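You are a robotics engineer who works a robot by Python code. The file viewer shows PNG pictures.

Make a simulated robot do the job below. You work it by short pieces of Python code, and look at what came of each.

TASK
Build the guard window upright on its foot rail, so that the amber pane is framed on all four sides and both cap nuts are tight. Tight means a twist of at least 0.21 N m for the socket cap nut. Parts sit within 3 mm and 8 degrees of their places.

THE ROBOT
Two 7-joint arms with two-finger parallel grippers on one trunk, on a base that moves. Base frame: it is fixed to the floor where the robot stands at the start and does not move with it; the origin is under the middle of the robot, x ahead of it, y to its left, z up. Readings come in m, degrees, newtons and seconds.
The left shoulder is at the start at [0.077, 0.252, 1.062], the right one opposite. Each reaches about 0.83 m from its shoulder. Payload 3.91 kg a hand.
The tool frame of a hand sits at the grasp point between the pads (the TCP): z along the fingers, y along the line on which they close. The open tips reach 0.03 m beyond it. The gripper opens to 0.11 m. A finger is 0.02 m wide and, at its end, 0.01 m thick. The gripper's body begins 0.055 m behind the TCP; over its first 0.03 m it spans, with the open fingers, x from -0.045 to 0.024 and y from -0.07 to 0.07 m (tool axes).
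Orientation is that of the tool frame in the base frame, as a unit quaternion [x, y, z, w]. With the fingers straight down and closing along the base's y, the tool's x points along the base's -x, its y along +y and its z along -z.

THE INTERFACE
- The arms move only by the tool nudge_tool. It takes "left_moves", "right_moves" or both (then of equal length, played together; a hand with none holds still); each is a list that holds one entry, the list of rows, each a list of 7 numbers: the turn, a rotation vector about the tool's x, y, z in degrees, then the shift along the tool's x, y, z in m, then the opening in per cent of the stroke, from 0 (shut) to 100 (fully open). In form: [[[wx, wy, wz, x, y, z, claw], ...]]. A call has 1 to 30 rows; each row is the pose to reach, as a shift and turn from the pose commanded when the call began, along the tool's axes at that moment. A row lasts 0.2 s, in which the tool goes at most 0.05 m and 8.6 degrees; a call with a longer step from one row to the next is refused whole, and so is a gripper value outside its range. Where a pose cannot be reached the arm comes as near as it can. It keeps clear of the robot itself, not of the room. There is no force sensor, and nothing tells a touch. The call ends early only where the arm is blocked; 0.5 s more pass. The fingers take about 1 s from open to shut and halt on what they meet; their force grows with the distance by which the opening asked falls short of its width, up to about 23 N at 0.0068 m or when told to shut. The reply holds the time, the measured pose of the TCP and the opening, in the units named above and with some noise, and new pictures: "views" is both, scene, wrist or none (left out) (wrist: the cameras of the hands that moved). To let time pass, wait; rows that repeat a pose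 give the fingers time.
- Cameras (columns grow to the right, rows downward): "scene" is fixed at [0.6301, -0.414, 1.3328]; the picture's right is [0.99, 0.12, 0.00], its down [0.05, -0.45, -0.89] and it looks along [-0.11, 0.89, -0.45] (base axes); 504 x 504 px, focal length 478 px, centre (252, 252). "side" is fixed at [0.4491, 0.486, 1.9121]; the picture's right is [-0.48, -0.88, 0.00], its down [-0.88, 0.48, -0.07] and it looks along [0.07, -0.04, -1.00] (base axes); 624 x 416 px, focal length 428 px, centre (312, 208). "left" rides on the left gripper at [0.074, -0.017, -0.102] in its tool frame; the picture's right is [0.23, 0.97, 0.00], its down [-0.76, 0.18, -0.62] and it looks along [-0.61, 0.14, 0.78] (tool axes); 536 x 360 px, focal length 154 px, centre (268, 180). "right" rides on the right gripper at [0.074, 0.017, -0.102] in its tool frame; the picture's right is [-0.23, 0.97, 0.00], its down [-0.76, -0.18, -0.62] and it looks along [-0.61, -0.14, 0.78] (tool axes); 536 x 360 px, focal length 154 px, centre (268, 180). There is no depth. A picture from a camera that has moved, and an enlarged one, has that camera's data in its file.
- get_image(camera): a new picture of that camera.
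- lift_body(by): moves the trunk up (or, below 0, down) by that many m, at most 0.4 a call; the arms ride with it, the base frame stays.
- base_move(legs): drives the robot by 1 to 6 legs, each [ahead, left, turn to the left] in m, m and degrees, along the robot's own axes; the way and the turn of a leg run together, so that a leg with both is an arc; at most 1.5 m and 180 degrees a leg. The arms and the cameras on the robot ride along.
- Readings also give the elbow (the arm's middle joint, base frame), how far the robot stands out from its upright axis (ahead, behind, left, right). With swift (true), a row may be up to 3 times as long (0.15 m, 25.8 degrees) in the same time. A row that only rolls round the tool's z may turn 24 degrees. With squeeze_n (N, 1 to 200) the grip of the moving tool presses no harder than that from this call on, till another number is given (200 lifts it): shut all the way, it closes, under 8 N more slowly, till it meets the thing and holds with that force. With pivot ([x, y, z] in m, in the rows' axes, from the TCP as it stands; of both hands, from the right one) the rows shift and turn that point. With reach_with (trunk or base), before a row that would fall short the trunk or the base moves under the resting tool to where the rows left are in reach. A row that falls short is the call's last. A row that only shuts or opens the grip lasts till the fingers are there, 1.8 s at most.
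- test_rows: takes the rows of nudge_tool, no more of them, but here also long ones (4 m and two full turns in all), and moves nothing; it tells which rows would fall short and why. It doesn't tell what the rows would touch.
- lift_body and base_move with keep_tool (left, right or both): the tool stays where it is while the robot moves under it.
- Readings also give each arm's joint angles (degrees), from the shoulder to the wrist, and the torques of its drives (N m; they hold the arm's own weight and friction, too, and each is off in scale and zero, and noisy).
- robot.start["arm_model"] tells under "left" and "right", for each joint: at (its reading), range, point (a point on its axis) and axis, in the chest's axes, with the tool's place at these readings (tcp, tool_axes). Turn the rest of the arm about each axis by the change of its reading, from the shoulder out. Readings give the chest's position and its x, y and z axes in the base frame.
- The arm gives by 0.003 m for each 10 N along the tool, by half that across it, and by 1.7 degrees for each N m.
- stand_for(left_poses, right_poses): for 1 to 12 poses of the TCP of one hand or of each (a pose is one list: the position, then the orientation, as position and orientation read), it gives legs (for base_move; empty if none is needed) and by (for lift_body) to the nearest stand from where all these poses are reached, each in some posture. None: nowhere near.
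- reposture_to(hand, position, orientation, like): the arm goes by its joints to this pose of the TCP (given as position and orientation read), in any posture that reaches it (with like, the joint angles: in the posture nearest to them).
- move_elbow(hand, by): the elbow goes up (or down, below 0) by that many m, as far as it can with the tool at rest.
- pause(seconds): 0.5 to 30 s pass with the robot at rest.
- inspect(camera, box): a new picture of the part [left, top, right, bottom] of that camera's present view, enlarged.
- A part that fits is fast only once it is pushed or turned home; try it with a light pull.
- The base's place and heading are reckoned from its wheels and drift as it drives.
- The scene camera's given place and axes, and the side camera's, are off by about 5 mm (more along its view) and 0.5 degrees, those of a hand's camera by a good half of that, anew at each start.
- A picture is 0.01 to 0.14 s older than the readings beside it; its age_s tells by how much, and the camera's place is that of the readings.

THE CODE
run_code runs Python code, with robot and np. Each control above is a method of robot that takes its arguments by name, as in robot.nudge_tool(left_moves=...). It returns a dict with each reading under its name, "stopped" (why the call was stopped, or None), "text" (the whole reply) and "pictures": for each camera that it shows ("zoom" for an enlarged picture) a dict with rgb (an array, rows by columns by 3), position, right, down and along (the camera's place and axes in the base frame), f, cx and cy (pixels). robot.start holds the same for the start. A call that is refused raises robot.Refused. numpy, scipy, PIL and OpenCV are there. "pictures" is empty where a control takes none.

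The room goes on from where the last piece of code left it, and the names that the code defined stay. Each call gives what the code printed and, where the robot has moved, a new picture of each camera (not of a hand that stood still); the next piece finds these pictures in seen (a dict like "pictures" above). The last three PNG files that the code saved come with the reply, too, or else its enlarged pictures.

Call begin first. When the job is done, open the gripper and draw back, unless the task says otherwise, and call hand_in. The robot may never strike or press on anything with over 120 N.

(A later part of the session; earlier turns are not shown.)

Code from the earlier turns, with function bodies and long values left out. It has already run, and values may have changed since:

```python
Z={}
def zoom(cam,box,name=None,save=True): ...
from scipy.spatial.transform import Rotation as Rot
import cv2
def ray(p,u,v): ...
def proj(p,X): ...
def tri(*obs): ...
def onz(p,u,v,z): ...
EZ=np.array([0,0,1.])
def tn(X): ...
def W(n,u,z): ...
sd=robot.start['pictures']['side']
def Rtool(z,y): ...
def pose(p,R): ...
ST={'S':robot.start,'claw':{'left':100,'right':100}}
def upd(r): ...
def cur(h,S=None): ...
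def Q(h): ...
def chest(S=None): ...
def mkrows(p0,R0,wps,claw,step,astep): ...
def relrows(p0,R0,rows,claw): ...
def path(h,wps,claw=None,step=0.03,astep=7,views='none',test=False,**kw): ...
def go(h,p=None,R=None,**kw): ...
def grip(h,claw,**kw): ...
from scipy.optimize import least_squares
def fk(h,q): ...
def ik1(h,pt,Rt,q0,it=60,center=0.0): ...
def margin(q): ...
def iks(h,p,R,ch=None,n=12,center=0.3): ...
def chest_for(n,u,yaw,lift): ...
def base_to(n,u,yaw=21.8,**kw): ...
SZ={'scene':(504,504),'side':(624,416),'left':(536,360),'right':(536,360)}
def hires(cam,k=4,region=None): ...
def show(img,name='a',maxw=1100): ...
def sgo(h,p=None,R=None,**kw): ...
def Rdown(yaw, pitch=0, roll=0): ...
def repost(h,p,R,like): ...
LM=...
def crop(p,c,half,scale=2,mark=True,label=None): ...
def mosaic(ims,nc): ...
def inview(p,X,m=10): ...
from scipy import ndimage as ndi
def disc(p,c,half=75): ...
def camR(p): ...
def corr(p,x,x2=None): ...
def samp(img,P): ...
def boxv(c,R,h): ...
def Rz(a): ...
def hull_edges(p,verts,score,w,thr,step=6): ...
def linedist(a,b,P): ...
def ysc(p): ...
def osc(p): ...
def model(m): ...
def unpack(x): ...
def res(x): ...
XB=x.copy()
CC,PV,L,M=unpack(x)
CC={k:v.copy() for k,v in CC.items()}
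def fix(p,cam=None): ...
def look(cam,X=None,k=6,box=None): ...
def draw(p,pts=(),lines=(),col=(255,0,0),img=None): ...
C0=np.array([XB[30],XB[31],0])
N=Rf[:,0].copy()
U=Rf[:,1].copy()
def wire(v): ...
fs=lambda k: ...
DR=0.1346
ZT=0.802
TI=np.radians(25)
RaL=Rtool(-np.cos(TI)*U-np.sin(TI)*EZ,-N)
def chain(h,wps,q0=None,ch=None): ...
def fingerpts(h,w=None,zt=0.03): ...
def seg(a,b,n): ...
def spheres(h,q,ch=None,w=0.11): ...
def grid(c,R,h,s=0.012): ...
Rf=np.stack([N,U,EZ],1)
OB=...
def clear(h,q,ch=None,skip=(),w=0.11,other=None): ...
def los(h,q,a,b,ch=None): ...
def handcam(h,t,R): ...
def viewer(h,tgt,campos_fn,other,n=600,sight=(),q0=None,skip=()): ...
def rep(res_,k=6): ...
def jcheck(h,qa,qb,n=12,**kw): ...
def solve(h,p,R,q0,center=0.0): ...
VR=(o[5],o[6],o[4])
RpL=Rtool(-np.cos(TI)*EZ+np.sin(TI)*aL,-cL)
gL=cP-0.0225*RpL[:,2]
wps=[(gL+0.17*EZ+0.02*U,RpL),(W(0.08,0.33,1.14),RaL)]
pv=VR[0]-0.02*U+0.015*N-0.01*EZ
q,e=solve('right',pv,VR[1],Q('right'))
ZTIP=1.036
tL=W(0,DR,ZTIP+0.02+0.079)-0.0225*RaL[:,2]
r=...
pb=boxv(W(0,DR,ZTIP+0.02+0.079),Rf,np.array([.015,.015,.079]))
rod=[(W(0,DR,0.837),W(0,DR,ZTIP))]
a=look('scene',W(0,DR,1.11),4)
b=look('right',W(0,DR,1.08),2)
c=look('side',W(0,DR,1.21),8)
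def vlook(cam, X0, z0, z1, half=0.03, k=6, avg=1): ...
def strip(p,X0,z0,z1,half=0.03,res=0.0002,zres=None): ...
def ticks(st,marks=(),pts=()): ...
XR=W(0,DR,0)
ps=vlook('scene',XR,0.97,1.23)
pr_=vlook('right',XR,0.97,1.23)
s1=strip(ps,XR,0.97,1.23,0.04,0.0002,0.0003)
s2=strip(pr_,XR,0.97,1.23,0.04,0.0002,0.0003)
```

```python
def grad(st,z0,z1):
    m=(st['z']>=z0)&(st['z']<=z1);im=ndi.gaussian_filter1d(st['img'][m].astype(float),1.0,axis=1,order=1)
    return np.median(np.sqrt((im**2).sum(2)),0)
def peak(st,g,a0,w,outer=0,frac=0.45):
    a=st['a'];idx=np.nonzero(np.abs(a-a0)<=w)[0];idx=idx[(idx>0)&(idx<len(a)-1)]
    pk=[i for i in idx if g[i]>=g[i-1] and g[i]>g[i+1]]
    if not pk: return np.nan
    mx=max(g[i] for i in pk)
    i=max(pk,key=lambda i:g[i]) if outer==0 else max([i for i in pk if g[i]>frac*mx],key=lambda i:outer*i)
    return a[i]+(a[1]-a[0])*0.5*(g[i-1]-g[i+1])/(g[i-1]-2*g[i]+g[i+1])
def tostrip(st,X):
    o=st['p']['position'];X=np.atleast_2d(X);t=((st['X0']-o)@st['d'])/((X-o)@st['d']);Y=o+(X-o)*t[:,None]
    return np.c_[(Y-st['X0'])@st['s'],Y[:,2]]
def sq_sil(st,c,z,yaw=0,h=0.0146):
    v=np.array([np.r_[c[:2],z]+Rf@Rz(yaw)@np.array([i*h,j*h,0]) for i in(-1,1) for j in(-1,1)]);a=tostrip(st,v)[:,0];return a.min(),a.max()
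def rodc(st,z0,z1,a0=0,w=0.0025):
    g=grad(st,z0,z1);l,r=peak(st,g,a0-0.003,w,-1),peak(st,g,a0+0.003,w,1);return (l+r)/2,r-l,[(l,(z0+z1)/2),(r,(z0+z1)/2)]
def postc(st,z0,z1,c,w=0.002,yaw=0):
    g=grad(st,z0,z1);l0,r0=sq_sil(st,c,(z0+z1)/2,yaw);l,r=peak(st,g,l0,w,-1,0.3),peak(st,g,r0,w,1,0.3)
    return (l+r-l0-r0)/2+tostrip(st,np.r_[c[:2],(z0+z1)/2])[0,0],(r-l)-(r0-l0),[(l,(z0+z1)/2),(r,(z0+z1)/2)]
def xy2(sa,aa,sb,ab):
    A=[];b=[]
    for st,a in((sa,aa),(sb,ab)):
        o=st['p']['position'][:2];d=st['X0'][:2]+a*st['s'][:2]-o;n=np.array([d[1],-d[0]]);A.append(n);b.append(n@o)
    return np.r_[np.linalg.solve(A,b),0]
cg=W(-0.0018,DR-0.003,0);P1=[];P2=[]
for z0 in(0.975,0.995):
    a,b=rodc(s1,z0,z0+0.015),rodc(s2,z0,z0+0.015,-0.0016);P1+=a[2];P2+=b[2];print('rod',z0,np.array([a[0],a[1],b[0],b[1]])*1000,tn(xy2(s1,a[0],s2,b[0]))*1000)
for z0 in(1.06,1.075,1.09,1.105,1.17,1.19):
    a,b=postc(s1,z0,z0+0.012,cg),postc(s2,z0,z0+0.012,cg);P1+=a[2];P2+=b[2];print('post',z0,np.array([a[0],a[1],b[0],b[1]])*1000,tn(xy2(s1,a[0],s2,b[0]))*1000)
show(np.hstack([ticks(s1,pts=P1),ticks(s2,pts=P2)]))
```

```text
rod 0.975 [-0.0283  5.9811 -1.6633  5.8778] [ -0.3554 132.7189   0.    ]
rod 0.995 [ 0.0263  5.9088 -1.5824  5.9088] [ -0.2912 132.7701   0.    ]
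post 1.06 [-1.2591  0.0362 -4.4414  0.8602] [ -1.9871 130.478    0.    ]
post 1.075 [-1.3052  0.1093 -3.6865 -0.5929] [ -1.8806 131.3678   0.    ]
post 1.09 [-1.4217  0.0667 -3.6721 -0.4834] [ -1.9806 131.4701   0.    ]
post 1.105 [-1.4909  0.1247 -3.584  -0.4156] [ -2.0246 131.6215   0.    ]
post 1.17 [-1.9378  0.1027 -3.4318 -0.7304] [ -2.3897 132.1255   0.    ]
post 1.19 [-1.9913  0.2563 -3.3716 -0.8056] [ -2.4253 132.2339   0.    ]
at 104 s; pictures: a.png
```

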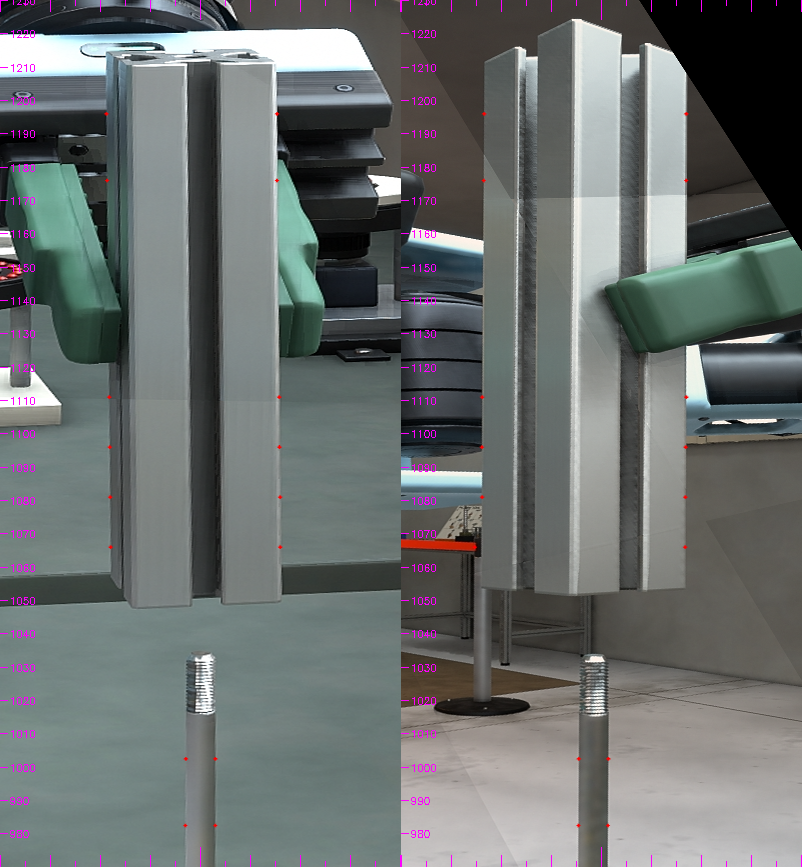

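```python
def rel(h,d=(0,0,0),rv=(0,0,0),about=None,n=1,settle=0.5,claw=None,**kw):
    # d, rv in bench axes (n,u,z); rv in degrees; about: world point
    t,R=cur(h);d=Rf@np.array(d,float);rv=Rf@np.radians(np.array(rv,float));rows=[]
    if claw is not None: ST['claw'][h]=claw
    for i in range(1,n+1):
        dR=Rot.from_rotvec(rv*i/n).as_matrix();p=t+d*i/n+(0 if about is None else (dR-np.eye(3))@(t-about));rows.append((p,dR@R))
    r=upd(robot.nudge_tool(**{h+'_moves':[relrows(t,R,rows,ST['claw'][h])]},views='none',**kw))
    if 'short' in r['text']: print([l for l in r['text'].split('\n') if 'short' in l])
    if settle: r=upd(robot.pause(seconds=settle))
    return r
def linfit(zs,vs,z0):
    zs,vs=np.array(zs),np.array(vs);ok=~np.isnan(vs);zs,vs=zs[ok],vs[ok]
    sl=np.median([(vs[j]-vs[i])/(zs[j]-zs[i]) for i in range(len(zs)) for j in range(i) if abs(zs[j]-zs[i])>0.35*np.ptp(zs)])
    c=np.median(vs-sl*(zs-z0));k=np.abs(vs-c-sl*(zs-z0))<0.00025
    if k.sum()>=3 and np.ptp(zs[k])>0.35*np.ptp(zs): sl,c=np.polyfit(zs[k]-z0,vs[k],1)
    return c,sl,int(k.sum())
def mpost(XR,cams,zb,cg,rodz=(0.88,1.012),aoff=(0,0),zg=0.09,showit=True,zref=None):
    sts=[];out=[];PP=[];zref=zb if zref is None else zref
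    for cam,ao in zip(cams,aoff):
        p=vlook(cam,XR,rodz[0],zb+0.165);st=strip(p,XR,rodz[0],zb+0.17,0.04,0.0002,0.0004);sts.append(st);P=[]
        zs=np.arange(rodz[0],min(rodz[1],zb-0.012)-0.008,0.01);rr=[rodc(st,z,z+0.01,ao) for z in zs];P+=sum([r[2] for r in rr],[])
        rod=linfit(zs+0.005,[r[0] if abs(r[1]-0.006)<0.0006 else np.nan for r in rr],zref)
        zs=np.array([z for z in zb+np.arange(0.008,0.145,0.01) if abs(z+0.005-zb-zg)>0.022]);pp=[postc(st,z,z+0.01,cg) for z in zs];P+=sum([r[2] for r in pp],[])
        post=linfit(zs+0.005,[r[0] if abs(r[1]+0.0002)<0.001 else np.nan for r in pp],zref)
        out.append((rod,post));PP.append([q for q in P if not np.isnan(q[0])])
    def at(i,dz): return tn(xy2(sts[0],out[0][i][0]+out[0][i][1]*dz,sts[1],out[1][i][0]+out[1][i][1]*dz))[:2]
    rod,post=at(0,0),at(1,0);rt,pt=(at(0,0.1)-rod)*10,(at(1,0.1)-post)*10
    print('rod',rod*1000,'tilt',np.degrees(rt),'post',post*1000,'tilt',np.degrees(pt),'| off',(post-rod)*1000,'n',[o[i][2] for o in out for i in(0,1)])
    if showit: show(np.hstack([ticks(s,pts=P) for s,P in zip(sts,PP)]))
    return rod,rt,post,pt
t0_=cur('left')[0]
r=rel('left',(0.0014,0.0015,-0.008),(0.35,0.28,0),about=W(0,DR,1.053),n=2)
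print(tn(cur('left')[0])-tn(t0_))
m=mpost(XR,('scene','right'),1.045,W(-0.0003,0.1327,0),aoff=(0,-0.0016))
```

```text
[ 0.003   0.0004 -0.0067]
tile mismatch (-0.20000000000004547, -0.7999999999999545, -0.7000000000000455)
tile mismatch (-0.20000000000004547, -0.40000000000009095, -0.7000000000000455)
tile mismatch (-0.20000000000004547, -0.09999999999990905, -0.7000000000000455)
rod [ -0.2148 133.1282] tilt [0.1183 0.2715] post [ -0.4888 132.4125] tilt [0.1878 0.2598] | off [-0.274  -0.7157] n [13, 10, 13, 9]
at 105 s; pictures: scene, left, side, a.png
```

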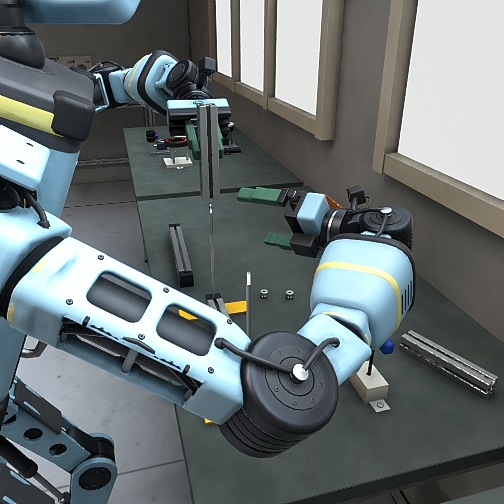

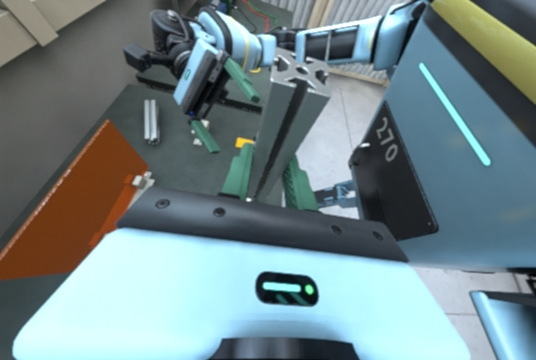

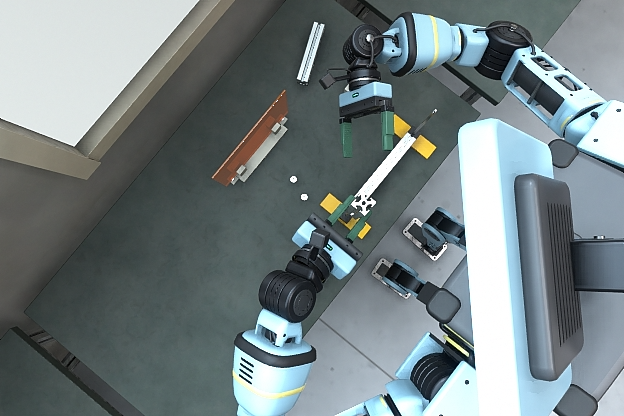

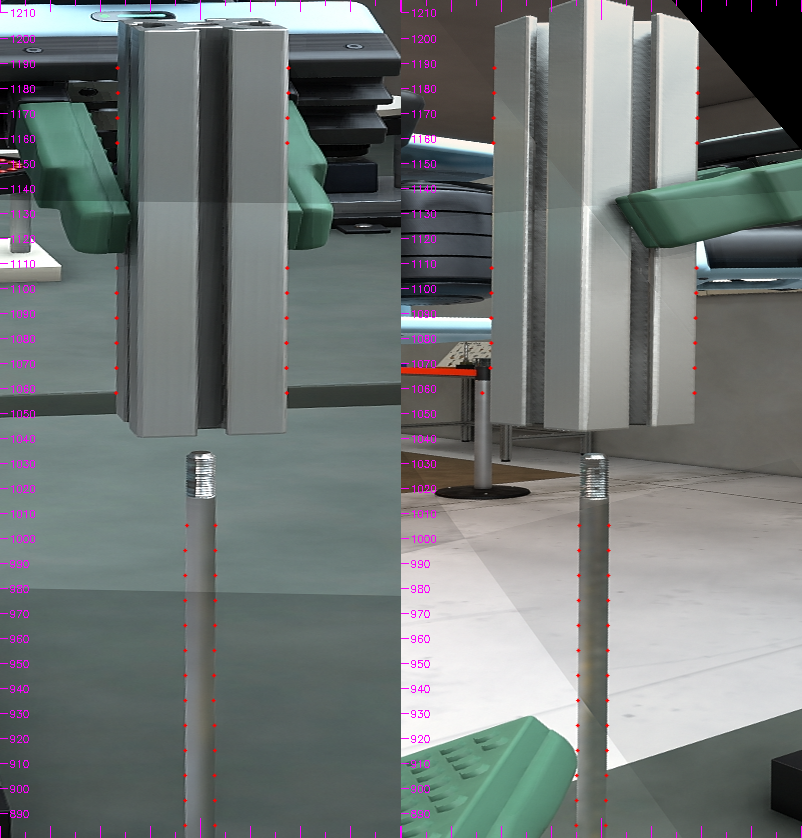

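```python
def hires(cam,k=4,region=None):
    w,h=SZ[cam];tw,th=w/k,h/k
    l,t,rr,b=region or (0,0,w,h)
    nx=int(np.ceil((rr-l)/tw-1e-6));ny=int(np.ceil((b-t)/th-1e-6))
    l=min(max(l,0),w-nx*tw);t=min(max(t,0),h-ny*th)
    img=np.zeros((ny*h,nx*w,3),np.uint8);P=None
    for j in range(ny):
        for i in range(nx):
            p=robot.inspect(camera=cam,box=[float(l+i*tw),float(t+j*th),float(l+(i+1)*tw),float(t+(j+1)*th)])['pictures']['zoom']
            if P is None: P=dict(p)
            img[j*h:(j+1)*h,i*w:(i+1)*w]=p['rgb']
    P['rgb']=img;P['cam']=cam
    if cam in('left','right'): P['tcp']=cur(cam)
    return P
r=rel('left',(0.0002,0.0007,-0.007),n=2)
m=mpost(XR,('scene','right'),1.038,W(-0.0003,0.133,0),aoff=(0,-0.0016),showit=False)
off=m[2]-m[0]
if np.abs(off).max()<0.0007:
    print(r['left_joint torques'],tn(cur('left')[0]))
    r=rel('left',(-off[0],-off[1],-0.010),n=5);print(r['left_joint torques'],tn(cur('left')[0]))
    m=mpost(XR,('scene','right'),1.028,W(-0.0003,0.133,0),aoff=(0,-0.0016))
```

```text
rod [ -0.3043 133.0564] tilt [0.0817 0.2965] post [ -0.0864 133.4457] tilt [0.175  0.2118] | off [0.2178 0.3893] n [13, 10, 13, 7]
[12.23, -1.51, 7.68, -1.35, 0.58, 0.82, 0.05] [0.0015 0.1577 1.128 ]
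[12.87, -0.92, 7.84, -0.97, 0.53, 0.89, -0.01] [0.001  0.1562 1.1177]
rod [ -0.2727 132.9677] tilt [0.1078 0.2835] post [  0.3471 132.8511] tilt [0.2355 0.2485] | off [ 0.6198 -0.1166] n [13, 10, 13, 7]
at 108 s; pictures: scene, left, side, a.png
```

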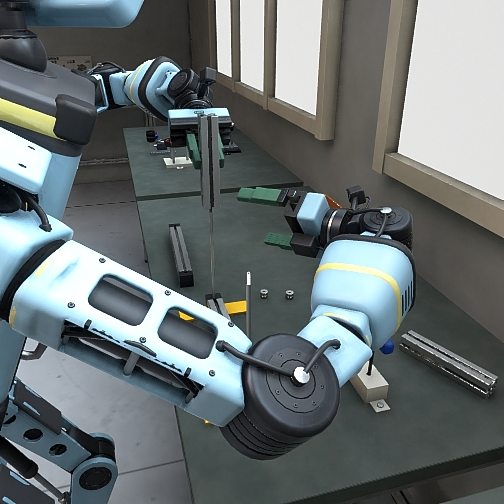

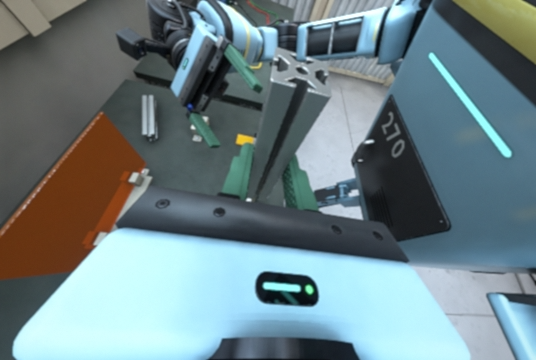

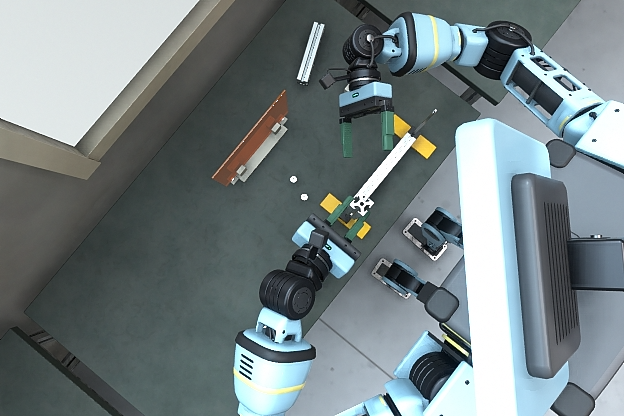

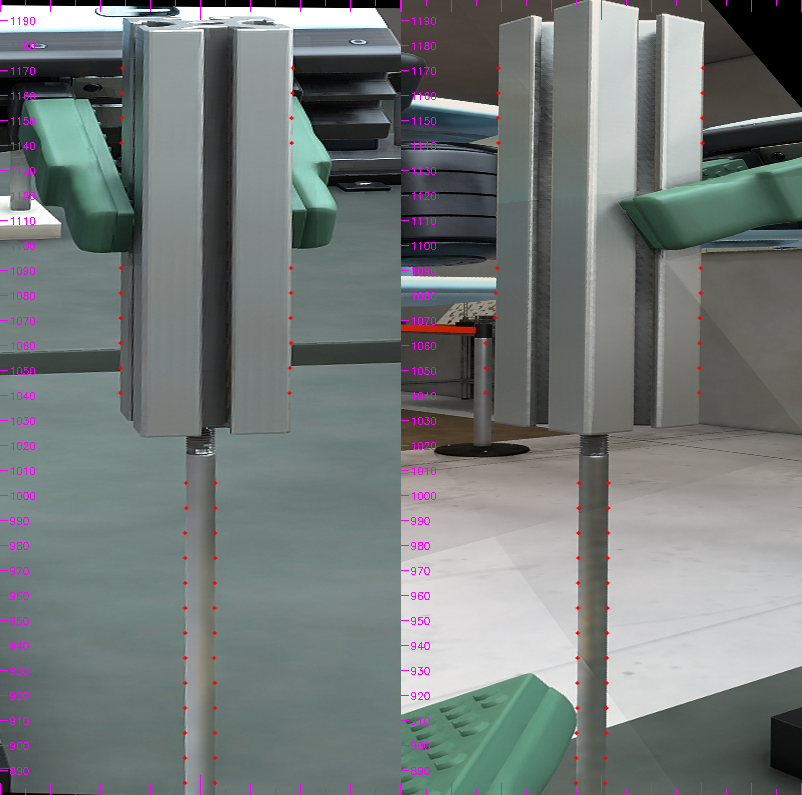

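```python
REF=(m[0].copy(),m[1].copy(),1.028)
def descend(h,XR,cams,aoff,zb,zend,m,REF,step=0.02):
    while zb>zend+1e-6:
        dz=min(step,zb-zend)
        ref=REF[0]+REF[1]*(zb-REF[2]);off=m[2]-ref;dt=m[3]-REF[1]
        rv=np.clip(np.degrees([dt[1],-dt[0],0])*0.6,-0.3,0.3);d=np.clip(-0.8*off,-0.0008,0.0008)
        r=rel(h,(d[0],d[1],-dz),rv,about=W(ref[0],ref[1],zb),n=max(2,int(round(dz/0.004))));zb-=dz
        print('zb %.3f'%zb,tn(cur(h)[0]),r[h+'_joint torques'])
        if r['stopped']: break
        m=mpost(XR,cams,zb,W(ref[0],ref[1],0),aoff=aoff,rodz=(0.85,1.012),showit=zb<=zend+1e-6)
        ref=REF[0]+REF[1]*(zb-REF[2])
        if not (np.abs(m[2]-ref).max()<0.0015 and np.abs(m[3]-REF[1]).max()<0.015): print('check');break
    return zb,m
zb,m=descend('left',XR,('scene','right'),(0,-0.0016),1.028,0.948,m,REF)
```

```text
zb 1.008 [0.0019 0.1573 1.0982] [12.68, -0.68, 7.69, -0.72, 0.48, 0.84, 0.01]
rod [ -0.3196 132.936 ] tilt [0.092  0.3091] post [  0.1167 132.5251] tilt [0.2574 0.2256] | off [ 0.4363 -0.4109] n [14, 9, 13, 4]
zb 0.988 [0.0004 0.1576 1.0774] [12.8, -0.3, 7.64, 0.25, 0.5, 0.62, 0.11]
rod [ -0.3652 132.865 ] tilt [0.0773 0.364 ] post [ -0.109  133.2012] tilt [0.0363 0.1067] | off [0.2563 0.3362] n [12, 10, 11, 5]
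zb 0.968 [-0.0013  0.1577  1.0583] [12.77, -0.41, 7.69, 0.82, 0.48, 0.59, 0.05]
rod [ -0.3821 132.8488] tilt [0.0861 0.4061] post [ -0.7692 133.147 ] tilt [0.0405 0.1663] | off [-0.3871  0.2982] n [10, 8, 10, 8]
zb 0.948 [0.0008 0.1556 1.041 ] [12.09, 0.73, 7.96, 1.17, 0.57, 0.66, 0.0]
rod [ -0.4041 132.7489] tilt [0.0777 0.3792] post [ -0.4612 132.3549] tilt [0.2215 0.5592] | off [-0.057 -0.394] n [8, 8, 7, 8]
at 115 s; pictures: scene, left, side, a.png
```

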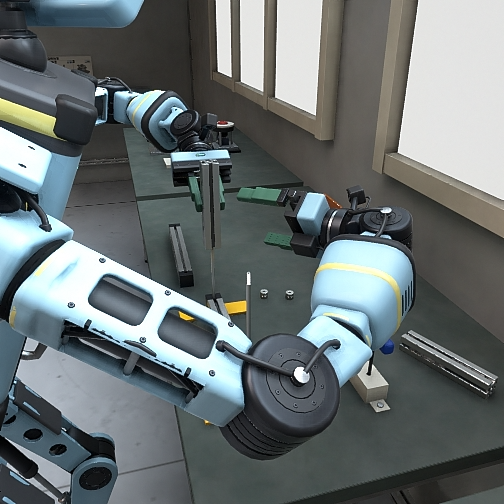

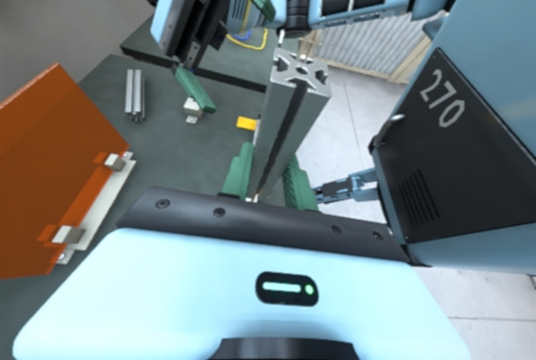

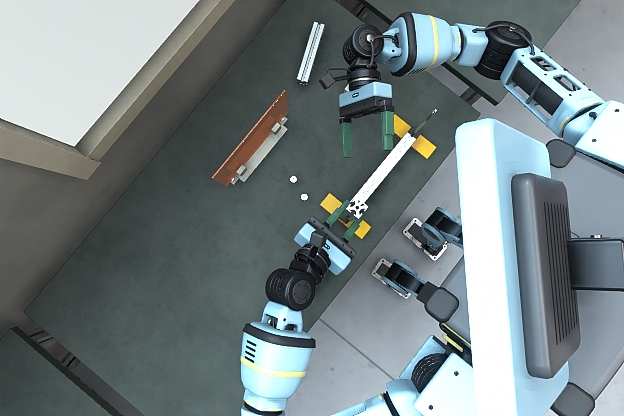

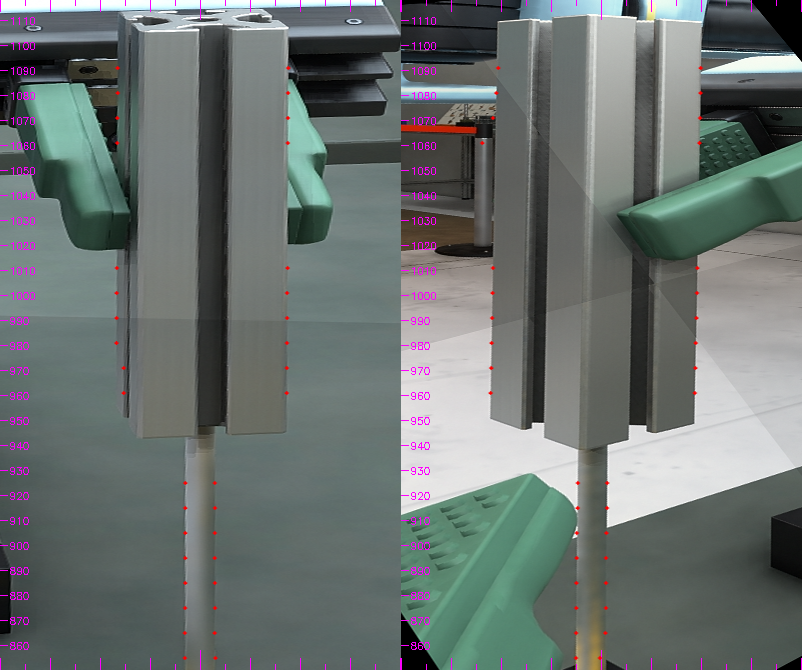

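```python
_linfit=linfit
def linfit(zs,vs,z0):
    if np.sum(~np.isnan(np.array(vs,float)))<3: return np.nan,np.nan,0
    return _linfit(zs,vs,z0)
def xy2(sa,aa,sb,ab):
    if np.isnan(aa) or np.isnan(ab): return np.full(3,np.nan)
    A=[];b=[]
    for st,a in((sa,aa),(sb,ab)):
        o=st['p']['position'][:2];d=st['X0'][:2]+a*st['s'][:2]-o;n=np.array([d[1],-d[0]]);A.append(n);b.append(n@o)
    return np.r_[np.linalg.solve(A,b),0]
zb,m=descend('left',XR,('scene','right'),(0,-0.0016),zb,0.846,m,REF,step=0.021)
print(Q('left'),clear('left',Q('left'),skip=('rods',),w=0.03))
def topview(p,c,z,half=0.03,res=0.00015):
    a=np.arange(-half,half,res);X=np.r_[c[:2],z]-a[None,:,None]*U-a[:,None,None]*N;q=proj(p,X).astype(np.float32)-0.5
    return cv2.remap(p['rgb'],q[...,0],q[...,1],cv2.INTER_CUBIC)   # right = -u, down = -n
c=look('side',W(0,DR,zb+0.158),8);d_=look('scene',W(0,DR,0.84),8)
show(topview(c,W(0,DR,0),zb+0.159),'b');show(d_,'c')
```

```text
zb 0.927 [-0.0003  0.1576  1.0179] [12.64, 0.82, 7.83, 2.16, 0.55, 0.67, 0.05]
rod [ -0.4576 132.4046] tilt [0.0578 0.2151] post [  0.5554 131.6442] tilt [-0.0629  0.8078] | off [ 1.0131 -0.7604] n [6, 3, 5, 6]
zb 0.906 [0.0006 0.1562 0.9967] [12.6, 1.5, 7.48, 2.81, 0.54, 0.58, 0.0]
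rod [ -0.489  132.3192] tilt [0.0358 0.2601] post [ -0.2974 132.4233] tilt [ 0.1573 -0.0502] | off [0.1916 0.1041] n [4, 8, 3, 6]
zb 0.885 [-0.0002  0.1569  0.9757] [12.88, 1.19, 7.7, 3.35, 0.43, 0.43, 0.06]
rod [nan nan] tilt [nan nan] post [ -0.767  133.0531] tilt [0.2041 0.1013] | off [nan nan] n [0, 5, 0, 6]
zb 0.864 [-0.0001  0.1569  0.9542] [12.83, 2.27, 7.31, 3.93, 0.56, 0.37, 0.02]
rod [nan nan] tilt [nan nan] post [ -1.0722 132.6445] tilt [0.2193 0.0926] | off [nan nan] n [0, 5, 0, 5]
zb 0.846 [-0.0013  0.1552  0.936 ] [12.38, 1.97, 7.36, 4.78, 0.52, 0.25, -0.01]
rod [nan nan] tilt [nan nan] post [ -0.786 130.812] tilt [-0.0433  0.9637] | off [nan nan] n [0, 5, 0, 7]
[ 93.2  65.4 -97.  126.  132.3 -27.2 105.7] (np.float64(0.07623023890110076), 'rail')
at 125 s; pictures: scene, left, side, a.png, b.png, c.png
```

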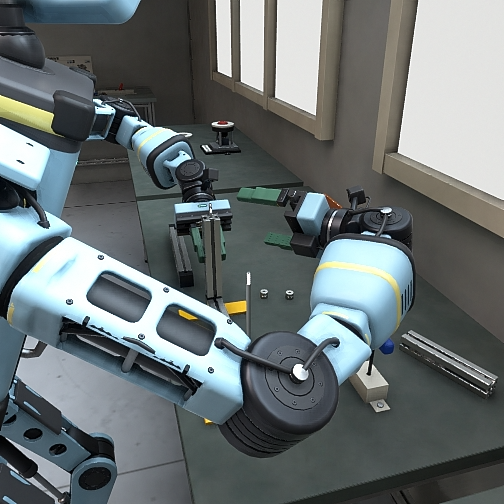

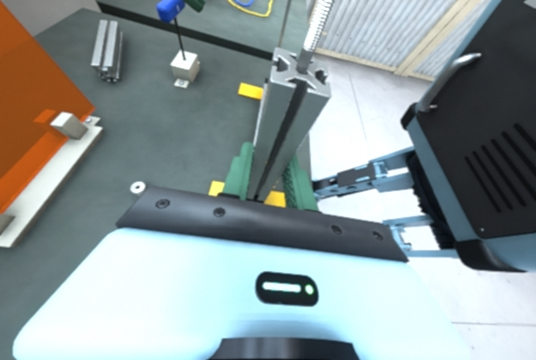

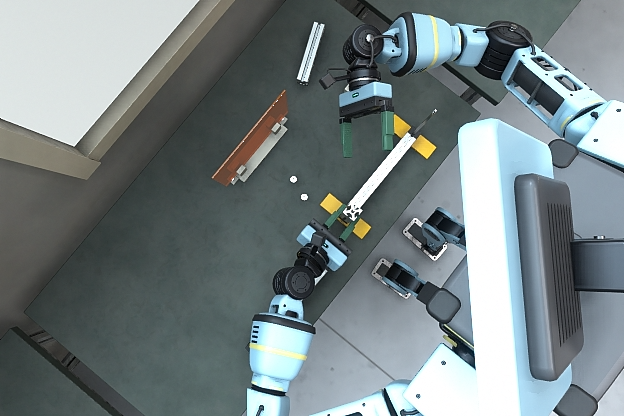

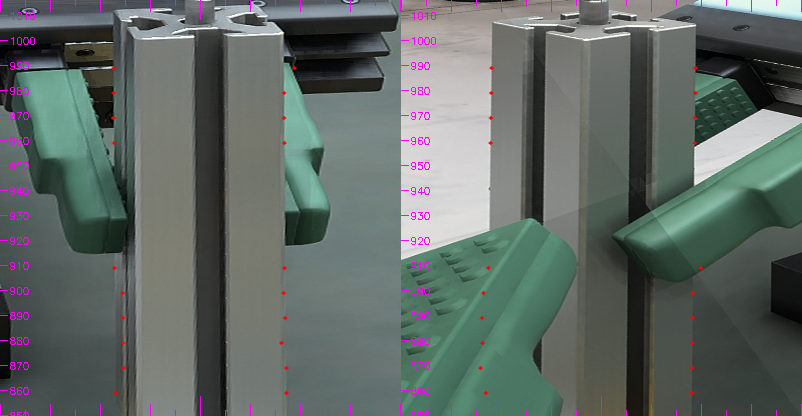

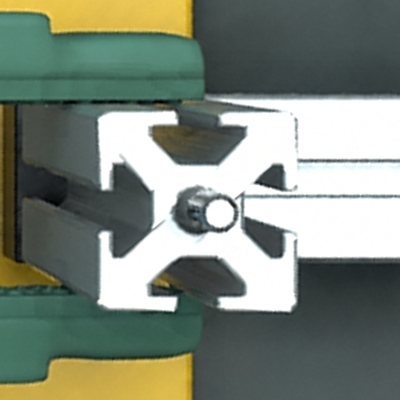

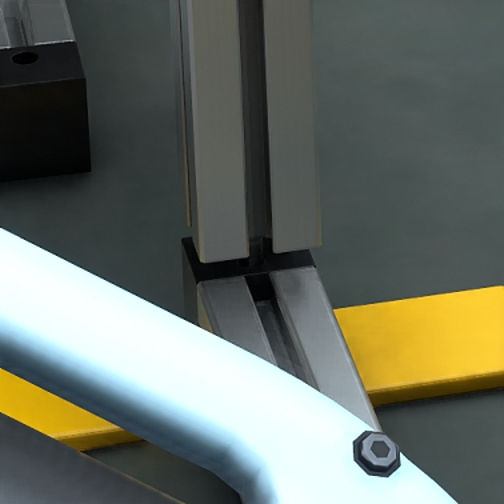

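```python
r=rel('left',(0.0004,0,-0.0075),n=4);print(tn(cur('left')[0]),r['left_joint torques'])
show(look('scene',W(0,DR,0.84),8),'a')
print(grip('left',31));print(grip('left',60))
t,R=cur('left');r=sgo('left',t+0.08*U+0.04*EZ,R,step=0.015)
c=look('side',W(0,DR,0.997),8);show(topview(c,W(0,DR,0),0.997),'b');show(look('scene',W(0,DR,0.84),8),'c')
```

```text
[0.0007 0.1572 0.9287] [13.01, 2.48, 7.75, 4.68, 0.53, 0.28, 0.02]
0.0338
0.0656
at 130 s; pictures: scene, left, side, a.png, b.png, c.png
```

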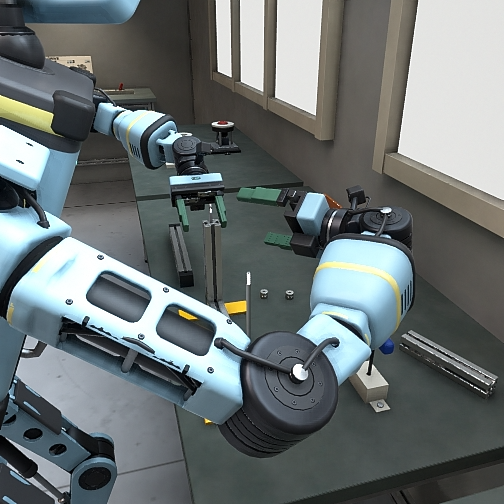

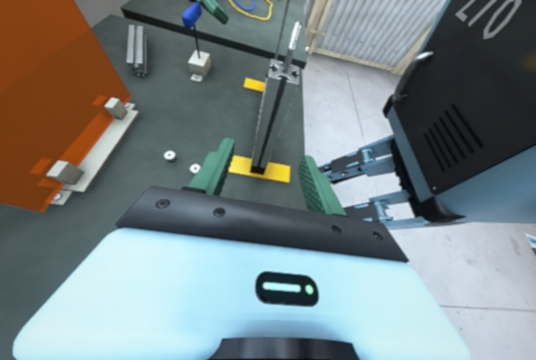

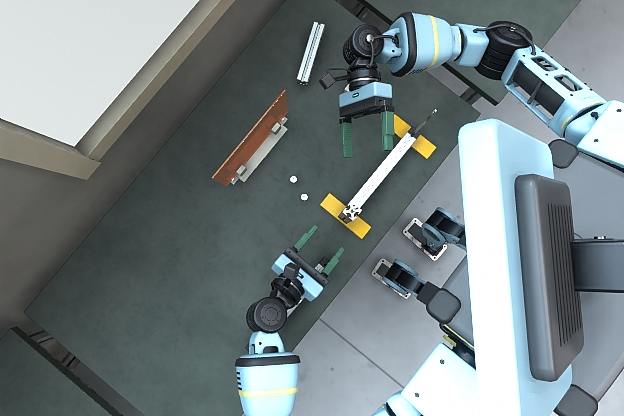

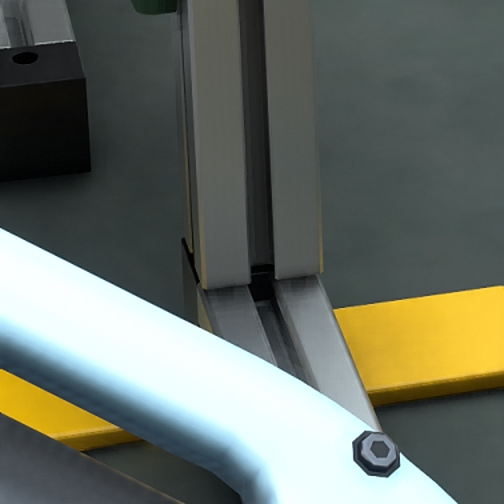

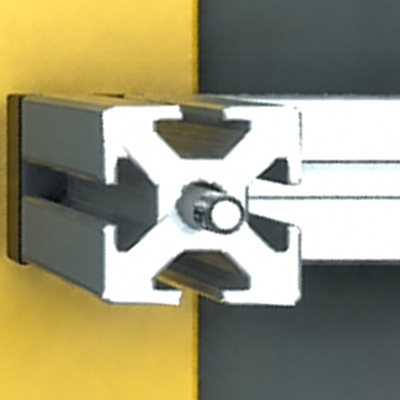

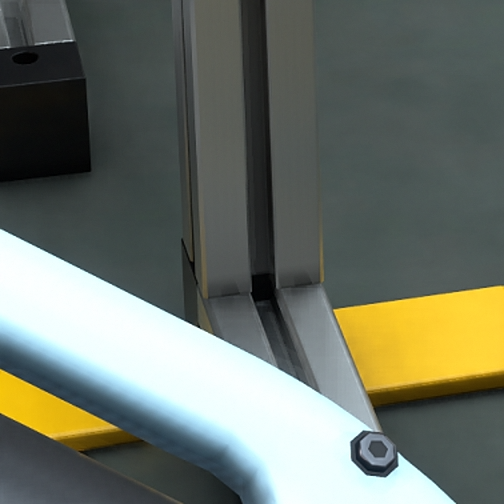

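```python
OB['postLs']=grid(W(0,DR,0.917),Rf,[.015,.015,.08])
cP,ang=LM['postR'];aR=Rz(ang)[:,1];cR=Rz(ang)[:,0]
RpR=Rtool(-np.cos(TI)*EZ+np.sin(TI)*aR,-cR);gR=np.r_[cP[:2],ZT+0.015]-0.0225*RpR[:,2]
RaR=Rtool(np.cos(TI)*U-np.sin(TI)*EZ,N)
print('pick');
for o in iks('right',gR,RpR,n=16): print(round(o[0]),np.round(o[1]),tn(o[2]),clear('right',o[1],skip=('postR','table'),w=0.06))
print('above')
for o in iks('right',gR+0.2*EZ,RpR,n=16): print(round(o[0]),np.round(o[1]),tn(o[2]))
for z in(1.14,0.93):
  print('place',z)
  for o in iks('right',W(0,-DR-0.02,z),RaR,n=16): print(round(o[0]),np.round(o[1]),tn(o[2]))
print(Q('right'))
```

```text
pick
above
place 1.14
13 [ 54.  55.  -4. 131. -60.  76. -29.] [-0.1673 -0.488   1.0172]
13 [ 71.  77. -32. 131. -44.  57. -45.] [-0.2046 -0.5371  1.1249]
13 [ -5. 102.  34. 131. -21.  45. -68.] [-0.2244 -0.5382  1.2333]
13 [-22.  99.  53. 131. -27.  47. -62.] [-0.2213 -0.5416  1.2088]
13 [ 57.  67. -13. 131. 128. -65. 144.] [-0.1883 -0.5194  1.0695]
13 [-29.  98.  61. 131. 151. -48. 120.] [-0.2202 -0.5422  1.2012]
place 0.93
19 [ 32.  67. -27. 125. -61.  51. -69.] [-0.2421 -0.5173  1.0281]
19 [ 69.  77. -72. 125. -44.  38. -83.] [-0.2086 -0.5345  1.1029]
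19 [ -41.  114.   26.  125.    2.   29. -124.] [-0.1458 -0.5147  1.207 ]
19 [ 90.  78. -95. 125. 143. -35.  91.] [-0.1972 -0.5349  1.1246]
19 [ 44.  73. -43. 125. 126. -45. 105.] [-0.2268 -0.5289  1.0648]
19 [ 22.  50.  -8. 125. 106. -69. 119.] [-0.2667 -0.4697  0.9493]
16 [ -31.  131.    7.  125. -140.  -36.   22.] [-0.092  -0.4623  1.272 ]
5 [-58. 106.  49. 125. 159. -31.  76.] [-0.1742 -0.5298  1.1643]
0 [135. -14. 147. 125.  89. 100. 171.] [ 0.0179 -0.1476  1.261 ]
[ 80.   26.2 -56.5  84.3 -37.4  86.1 -23. ]
at 130 s; pictures: none, as the robot has not moved
```

```python
k=2144/800
for nm,a,b in [('bumper',(140,184),(143,206)),('handle',(113,166),(126,203)),('knee',(275,125),(290,140))]:
    X,e=tri((PV['r3'],a[0]*k,a[1]*k),(PV['r5'],b[0]*k,b[1]*k));print(nm,tn(X),e)
for q in [(480,114),(270,390)]: print('table edge',tn(onz(fix(sd,'side'),*q,ZT)))
print(tn(chest()[0]))
p=look('left',box=[300,0,536,158.5]);show(p,'a')
def chest_shift(dn=0,du=0,dyaw=0,lift=0):
    pc,Rc=chest();x,y,hd=ST['S']['robot x, y, heading'];b=np.array([x,y,0]);Rh=Rz(np.radians(hd));Rd=Rz(np.radians(dyaw))
    pc=pc+Rh@np.array([-0.2*lift,0,lift]);Rc=Rc@Rot.from_rotvec([0,np.radians(-80*lift),0]).as_matrix()
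    return b+dn*N+du*U+Rd@(pc-b),Rd@Rc
for args in [(0,0,0,-0.1),(0.04,0,0,-0.1),(0.04,0,0,-0.05),(0.06,0,0,0),(0.06,0,0,-0.05),(0,0,15,-0.05),(0.02,0,15,-0.05)]:
    print(args,[[(round(o[0])) for o in iks('right',gR+dz*EZ,RpR,chest_shift(*args),n=6)][:1] for dz in(0,0.15)])
```

```text
bumper [-0.321  -0.1125  0.8543] [0.0016 0.0016]
handle [-0.272  -0.0626  0.9212] [0.003 0.003]
knee [-0.228  -0.0531  0.5182] [0.0157 0.0157]
table edge [-0.1027 -0.2978  0.802 ]
table edge [-0.1304  0.5936  0.802 ]
[-0.3185  0.0333  1.1756]
(0, 0, 0, -0.1) [[], []]
(0.04, 0, 0, -0.1) [[29], [17]]
(0.04, 0, 0, -0.05) [[], [22]]
(0.06, 0, 0, 0) [[32], [28]]
(0.06, 0, 0, -0.05) [[38], [21]]
(0, 0, 15, -0.05) [[35], [20]]
(0.02, 0, 15, -0.05) [[26], [24]]
at 130 s; pictures: a.png
```

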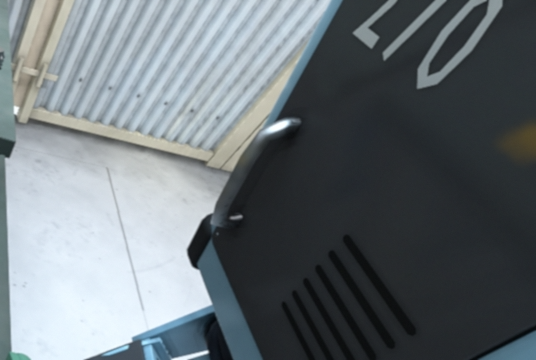

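```python
ch=chest_shift(0.07)
sol=iks('right',gR,RpR,ch,n=16)
for o in sol: print(round(o[0]),np.round(o[1]),tn(o[2]),clear('right',o[1],ch,skip=('postR','table'),w=0.06))
print('from now')
q=chain('right',[(W(0.1,-0.05,1.16),VR[1]),(W(0.24,-0.15,1.08),RpR)])
q=chain('right',[(gR+0.15*EZ,RpR),(gR,RpR),(gR+0.2*EZ-0.08*N-0.03*U,RpR)],q0=q,ch=ch)
for nm,mid in [('ccw',90),('cw',-90)]:
    print(nm);Rm=Rz(np.radians(mid))@Rtool(-np.cos(.7)*EZ+np.sin(.7)*aR*0,-cR)
    chain('right',[(W(0.17,-0.2,1.12),Rm),(W(0.15,-0.2,1.14),Rtool(-EZ,N)),(W(0.12,-0.17,1.15),RaR),(W(0,-DR-0.02,1.15),RaR)],q0=q)
```

```text
37 [ 99.  21. -90.  41. 110. -78. -97.] [ 0.0876 -0.3033  1.0855] (np.float64(-0.004445367790236784), 'wall')
34 [ 95.  21. -80.  41. -79.  81.  84.] [ 0.0839 -0.3021  1.0718] (np.float64(-0.004513224366644017), 'wall')
32 [ 94.  20. -75.  41.  97. -83. -96.] [ 0.0822 -0.3008  1.0654] (np.float64(-0.004443885482828078), 'wall')
25 [  87.   17.  -54.   41. -102.   90.   84.] [ 0.0754 -0.2888  1.0394] (np.float64(-0.0045104100263047425), 'wall')
25 [ 87.  17. -54.  41.  78. -90. -96.] [ 0.0753 -0.2887  1.0391] (np.float64(-0.004442411834703772), 'wall')
4 [ 98. -19.  87.  41. 116.  96.  43.] [ 0.0863 -0.1337  1.0806] (np.float64(-0.012510612408586683), 'rods')
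from now
[ 93.  31. -54.  82. -26.  92. -15.] minmargin 23 err 0.0000 elb [-0.01 -0.36  1.08] wr [ 0.23 -0.19  1.17]
[126.  32. -98.  65. -55.  89. 100.] minmargin 26 err 0.0000 elb [-0.   -0.37  1.23] wr [ 0.27 -0.22  1.25]
[ 117.   26. -100.   53.  -58.   84.   92.] minmargin 27 err 0.0000 elb [ 0.09 -0.33  1.18] wr [ 0.37 -0.22  1.16]
[ 102.   21. -100.   41.  -61.   75.   81.] minmargin 33 err 0.0000 elb [ 0.09 -0.3   1.1 ] wr [ 0.37 -0.22  1.01]
[122.  44. -97.  82. -60.  84. 105.] minmargin 31 err 0.0000 elb [ 0.04 -0.42  1.2 ] wr [ 0.29 -0.25  1.21]
ccw
[136.  43. -97.  92. -73.  97.  27.] minmargin 18 err 0.0000 elb [-0.04 -0.42  1.26] wr [ 0.17 -0.2   1.31]
[138.  44. -97.  96. -71.  99. -37.] minmargin 16 err 0.0000 elb [-0.05 -0.42  1.27] wr [ 0.15 -0.2   1.33]
[112.  67. -78. 105. -34.  61. -60.] minmargin 20 err 0.0000 elb [-0.13 -0.51  1.17] wr [ 0.12 -0.34  1.23]
[112.  82. -75. 131. -35.  52. -52.] minmargin 13 err 0.0000 elb [-0.21 -0.54  1.17] wr [ 0.   -0.33  1.23]
cw
[ 170.   21. -147.   94.  -33.   65.  172.] minmargin 0 err 0.0944 elb [-0.1  -0.32  1.42] wr [ 0.15 -0.16  1.33]
[ 170.   23. -147.  130.   37.   48.  172.] minmargin 0 err 0.4882 elb [-0.1  -0.33  1.41] wr [ 0.01 -0.13  1.21]
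[ 170.   46. -147.  117.   43.   53.  172.] minmargin 0 err 0.4592 elb [-0.13 -0.44  1.36] wr [ 0.08 -0.25  1.25]
[ 170.   68. -147.  140.   20.   33.  172.] minmargin 0 err 0.3059 elb [-0.19 -0.52  1.27] wr [-0.02 -0.27  1.19]
at 130 s; pictures: none, as the robot has not moved
```

```python
a=look('side',box=[0,100,156,204]);b=look('scene',box=[360,110,504,254]);Z['w1']=a;Z['w2']=b
show(a,'a');show(b,'b')
sc0=fix(robot.start['pictures']['scene'],'scene');sd0=fix(sd,'side')
print([ (tn(X),e) for X,e in [tri((sd0,87,180),(sc0,373,170)),tri((sd0,101,163),(sc0,383,152))]])
for q in [(25,312),(292,0)]: print(tn(onz(sd0,*q,ZT)))
```

```text
[(array([0.4965, 0.4513, 0.968 ]), array([0.0009, 0.0009])), (array([0.4742, 0.3889, 1.0308]), array([0.009, 0.009]))]
[0.4754 0.8446 0.802 ]
[ 0.4779 -0.2244  0.802 ]
at 130 s; pictures: a.png, b.png
```

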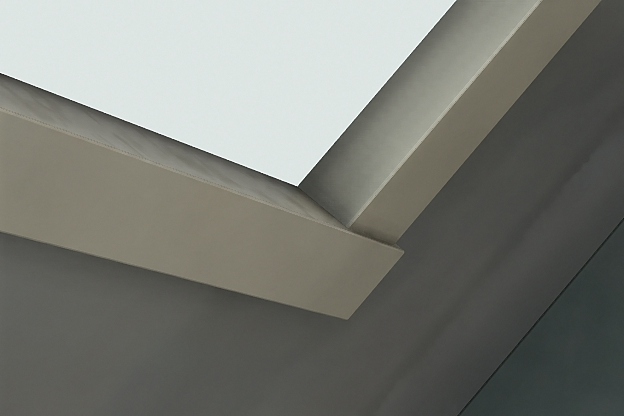

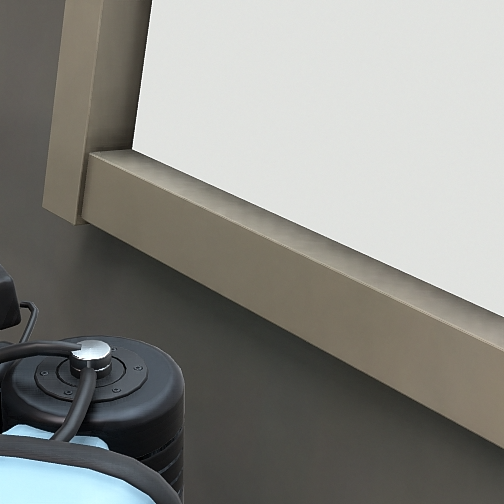

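```python
r=sgo('left',W(0.0,0.30,1.12),RaL,step=0.025,claw=100)
wps=[(W(0.1,-0.05,1.16),VR[1]),(W(0.20,-0.17,1.10),RpR)]
print(path('right',wps,test=True))
r=path('right',wps,step=0.025,claw=55);print(Q('right'),clear('right',Q('right')))
r=upd(robot.base_move(legs=[[0.07,0,0]]));print(r['text'])
r=upd(robot.pause(seconds=1.0))
```

```text
left err [-0.0001  0.001   0.003 ] [0.1185 0.3381 0.0448]
every row is in reach
right err [0.002  0.0006 0.0012] [-0.1984  0.1793 -0.0231]
[125.9  40.1 -91.   76.5 -58.4  92.  106.9] (np.float64(0.1363702069137504), 'wall')
t: 139.3
left_position: [0.4596, 0.5682, 1.1219]
left_orientation: [0.7, -0.471, 0.445, 0.301]
left_gripper_width: 0.1094
left_joint angles: [103.7, 87.9, -72.9, 122.7, 151.3, -63.0, 112.0]
left_joint torques: [8.79, 1.65, 7.66, -0.61, 0.81, 0.37, 0.05]
left_elbow: [0.0914, 0.7632, 1.1663]
right_position: [0.821, 0.209, 1.1013]
right_orientation: [0.903, -0.371, -0.2, -0.082]
right_gripper_width: 0.0603
right_joint angles: [125.9, 40.2, -91.0, 76.6, -58.5, 91.9, 106.9]
right_joint torques: [18.09, -1.67, 7.37, -0.4, 0.29, -0.2, -0.05]
right_elbow: [0.6996, -0.0948, 1.2246]
trunk travel left (down, up): [-0.427, 0.087]
robot x, y, heading: [0.2278, 0.1891, 22.9]
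stands out: [0.64, 0.28, 0.651, 0.511]
chest position: [0.2649, 0.2018, 1.1735]
chest axes: [[0.8418, 0.3589, -0.4032], [-0.3922, 0.9199, 0.0], [0.3709, 0.1581, 0.9151]]
at 140 s; pictures: scene, right, left, side
```

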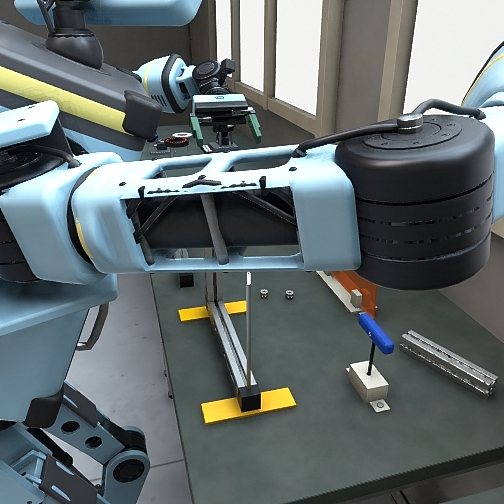

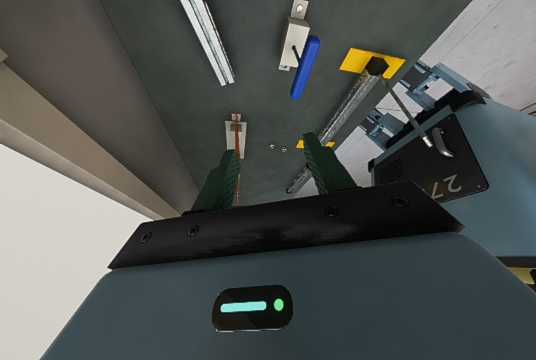

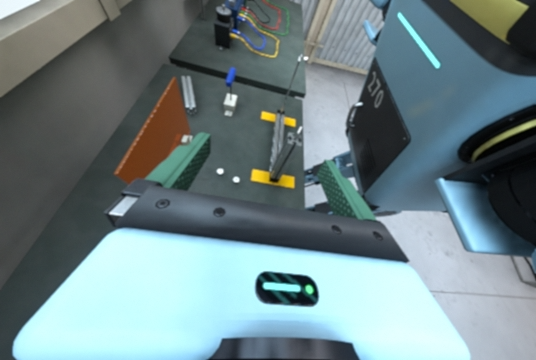

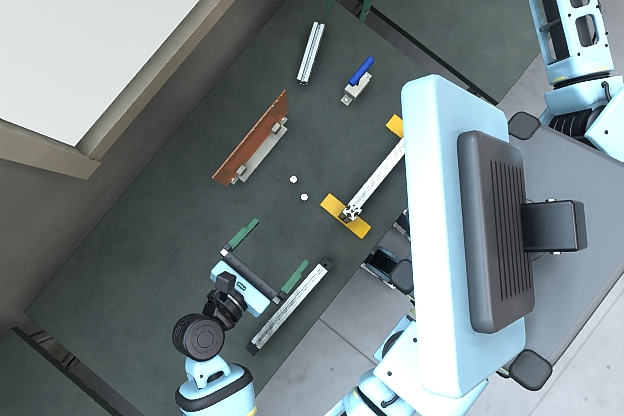

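```python
G={'R':np.eye(3),'t':np.zeros(3)}
def cur(h,S=None):
    S=S or ST['S'];return G['R']@np.array(S[h+'_position'],float)+G['t'],G['R']@Rot.from_quat(S[h+'_orientation']).as_matrix()
def chest(S=None):
    S=S or ST['S'];return G['R']@np.array(S['chest position'])+G['t'],G['R']@np.array(S['chest axes']).T
def xf(p,R,t):
    q=dict(p);q.update(position=R@p['position']+t,right=R@p['right'],down=R@p['down'],along=R@p['along']);return q
def fix(p,cam=None):
    cam=cam or p['cam'];q=corr(p,CC[cam])
    return xf(q,G['R'],G['t']) if cam in('left','right') else q
def repost(h,p,R,like):
    ps=pose(G['R'].T@(p-G['t']),G['R'].T@R)
    r=upd(robot.reposture_to(hand=h,position=ps[:3],orientation=ps[3:],like=[float(a) for a in like]))
    print(h,Q(h),'elbow',elb(h),'tcp',tn(cur(h)[0]));return r
def elb(h): return tn(G['R']@np.array(ST['S'][h+'_elbow'])+G['t'])
def basepose():
    x,y,hd=ST['S']['robot x, y, heading'];return tn(G['R']@np.array([x,y,0])+G['t'])[:2],hd+np.degrees(np.arctan2(G['R'][1,0],G['R'][0,0]))
Mm=model(XB[30:46])
def register(cams=('left','right'),objs=('yR','yL','pane'),ws=(25,10,4,3)):
    P=[fix(hires(c,4,(0,0,536,270))) for c in cams];SCO=[{'y':ysc(p),'p':osc(p)} for p in P];x=np.zeros(3)
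    def T(x): R=Rz(x[2]);return R,C0-R@C0+np.r_[x[:2],0]
    for w in ws:
        E=[(i,nm,hull_edges(xf(p,*T(x)),Mm[nm],SCO[i][nm[0]],w,30 if nm=='pane' else 50)) for i,p in enumerate(P) for nm in objs]
        def res(x):
            r=[x/0.05]
            for i,nm,ed in E:
                q=proj(xf(P[i],*T(x)),Mm[nm]);r+=[linedist(q[a],q[b],pp)/(1 if nm!='pane' else 2) for a,b,pp in ed]
            return np.concatenate(r)
        s=least_squares(res,x,x_scale=0.01,loss='soft_l1');x=s.x
    print('shift',x[:2]*1000,np.degrees(x[2]),'n',len(s.fun),'med',np.median(np.abs(s.fun)))
    R,t=T(x);G['R'],G['t']=R@G['R'],R@G['t']+t
    ims=[draw(xf(p,R,t),[],sum([wire(Mm[nm]) for nm in objs],[]))[:,500:1800] for p in P];show(np.vstack(ims),'a',700);print(basepose())
register()
```

```text
shift [ 0.5094 -1.2769] 0.13193972150264288 n 312 med 1.1719283923919637
a scale 0.5384615384615384
(array([-0.2883,  0.0334]), np.float64(23.031939721502642))
at 140 s; pictures: a.png
```

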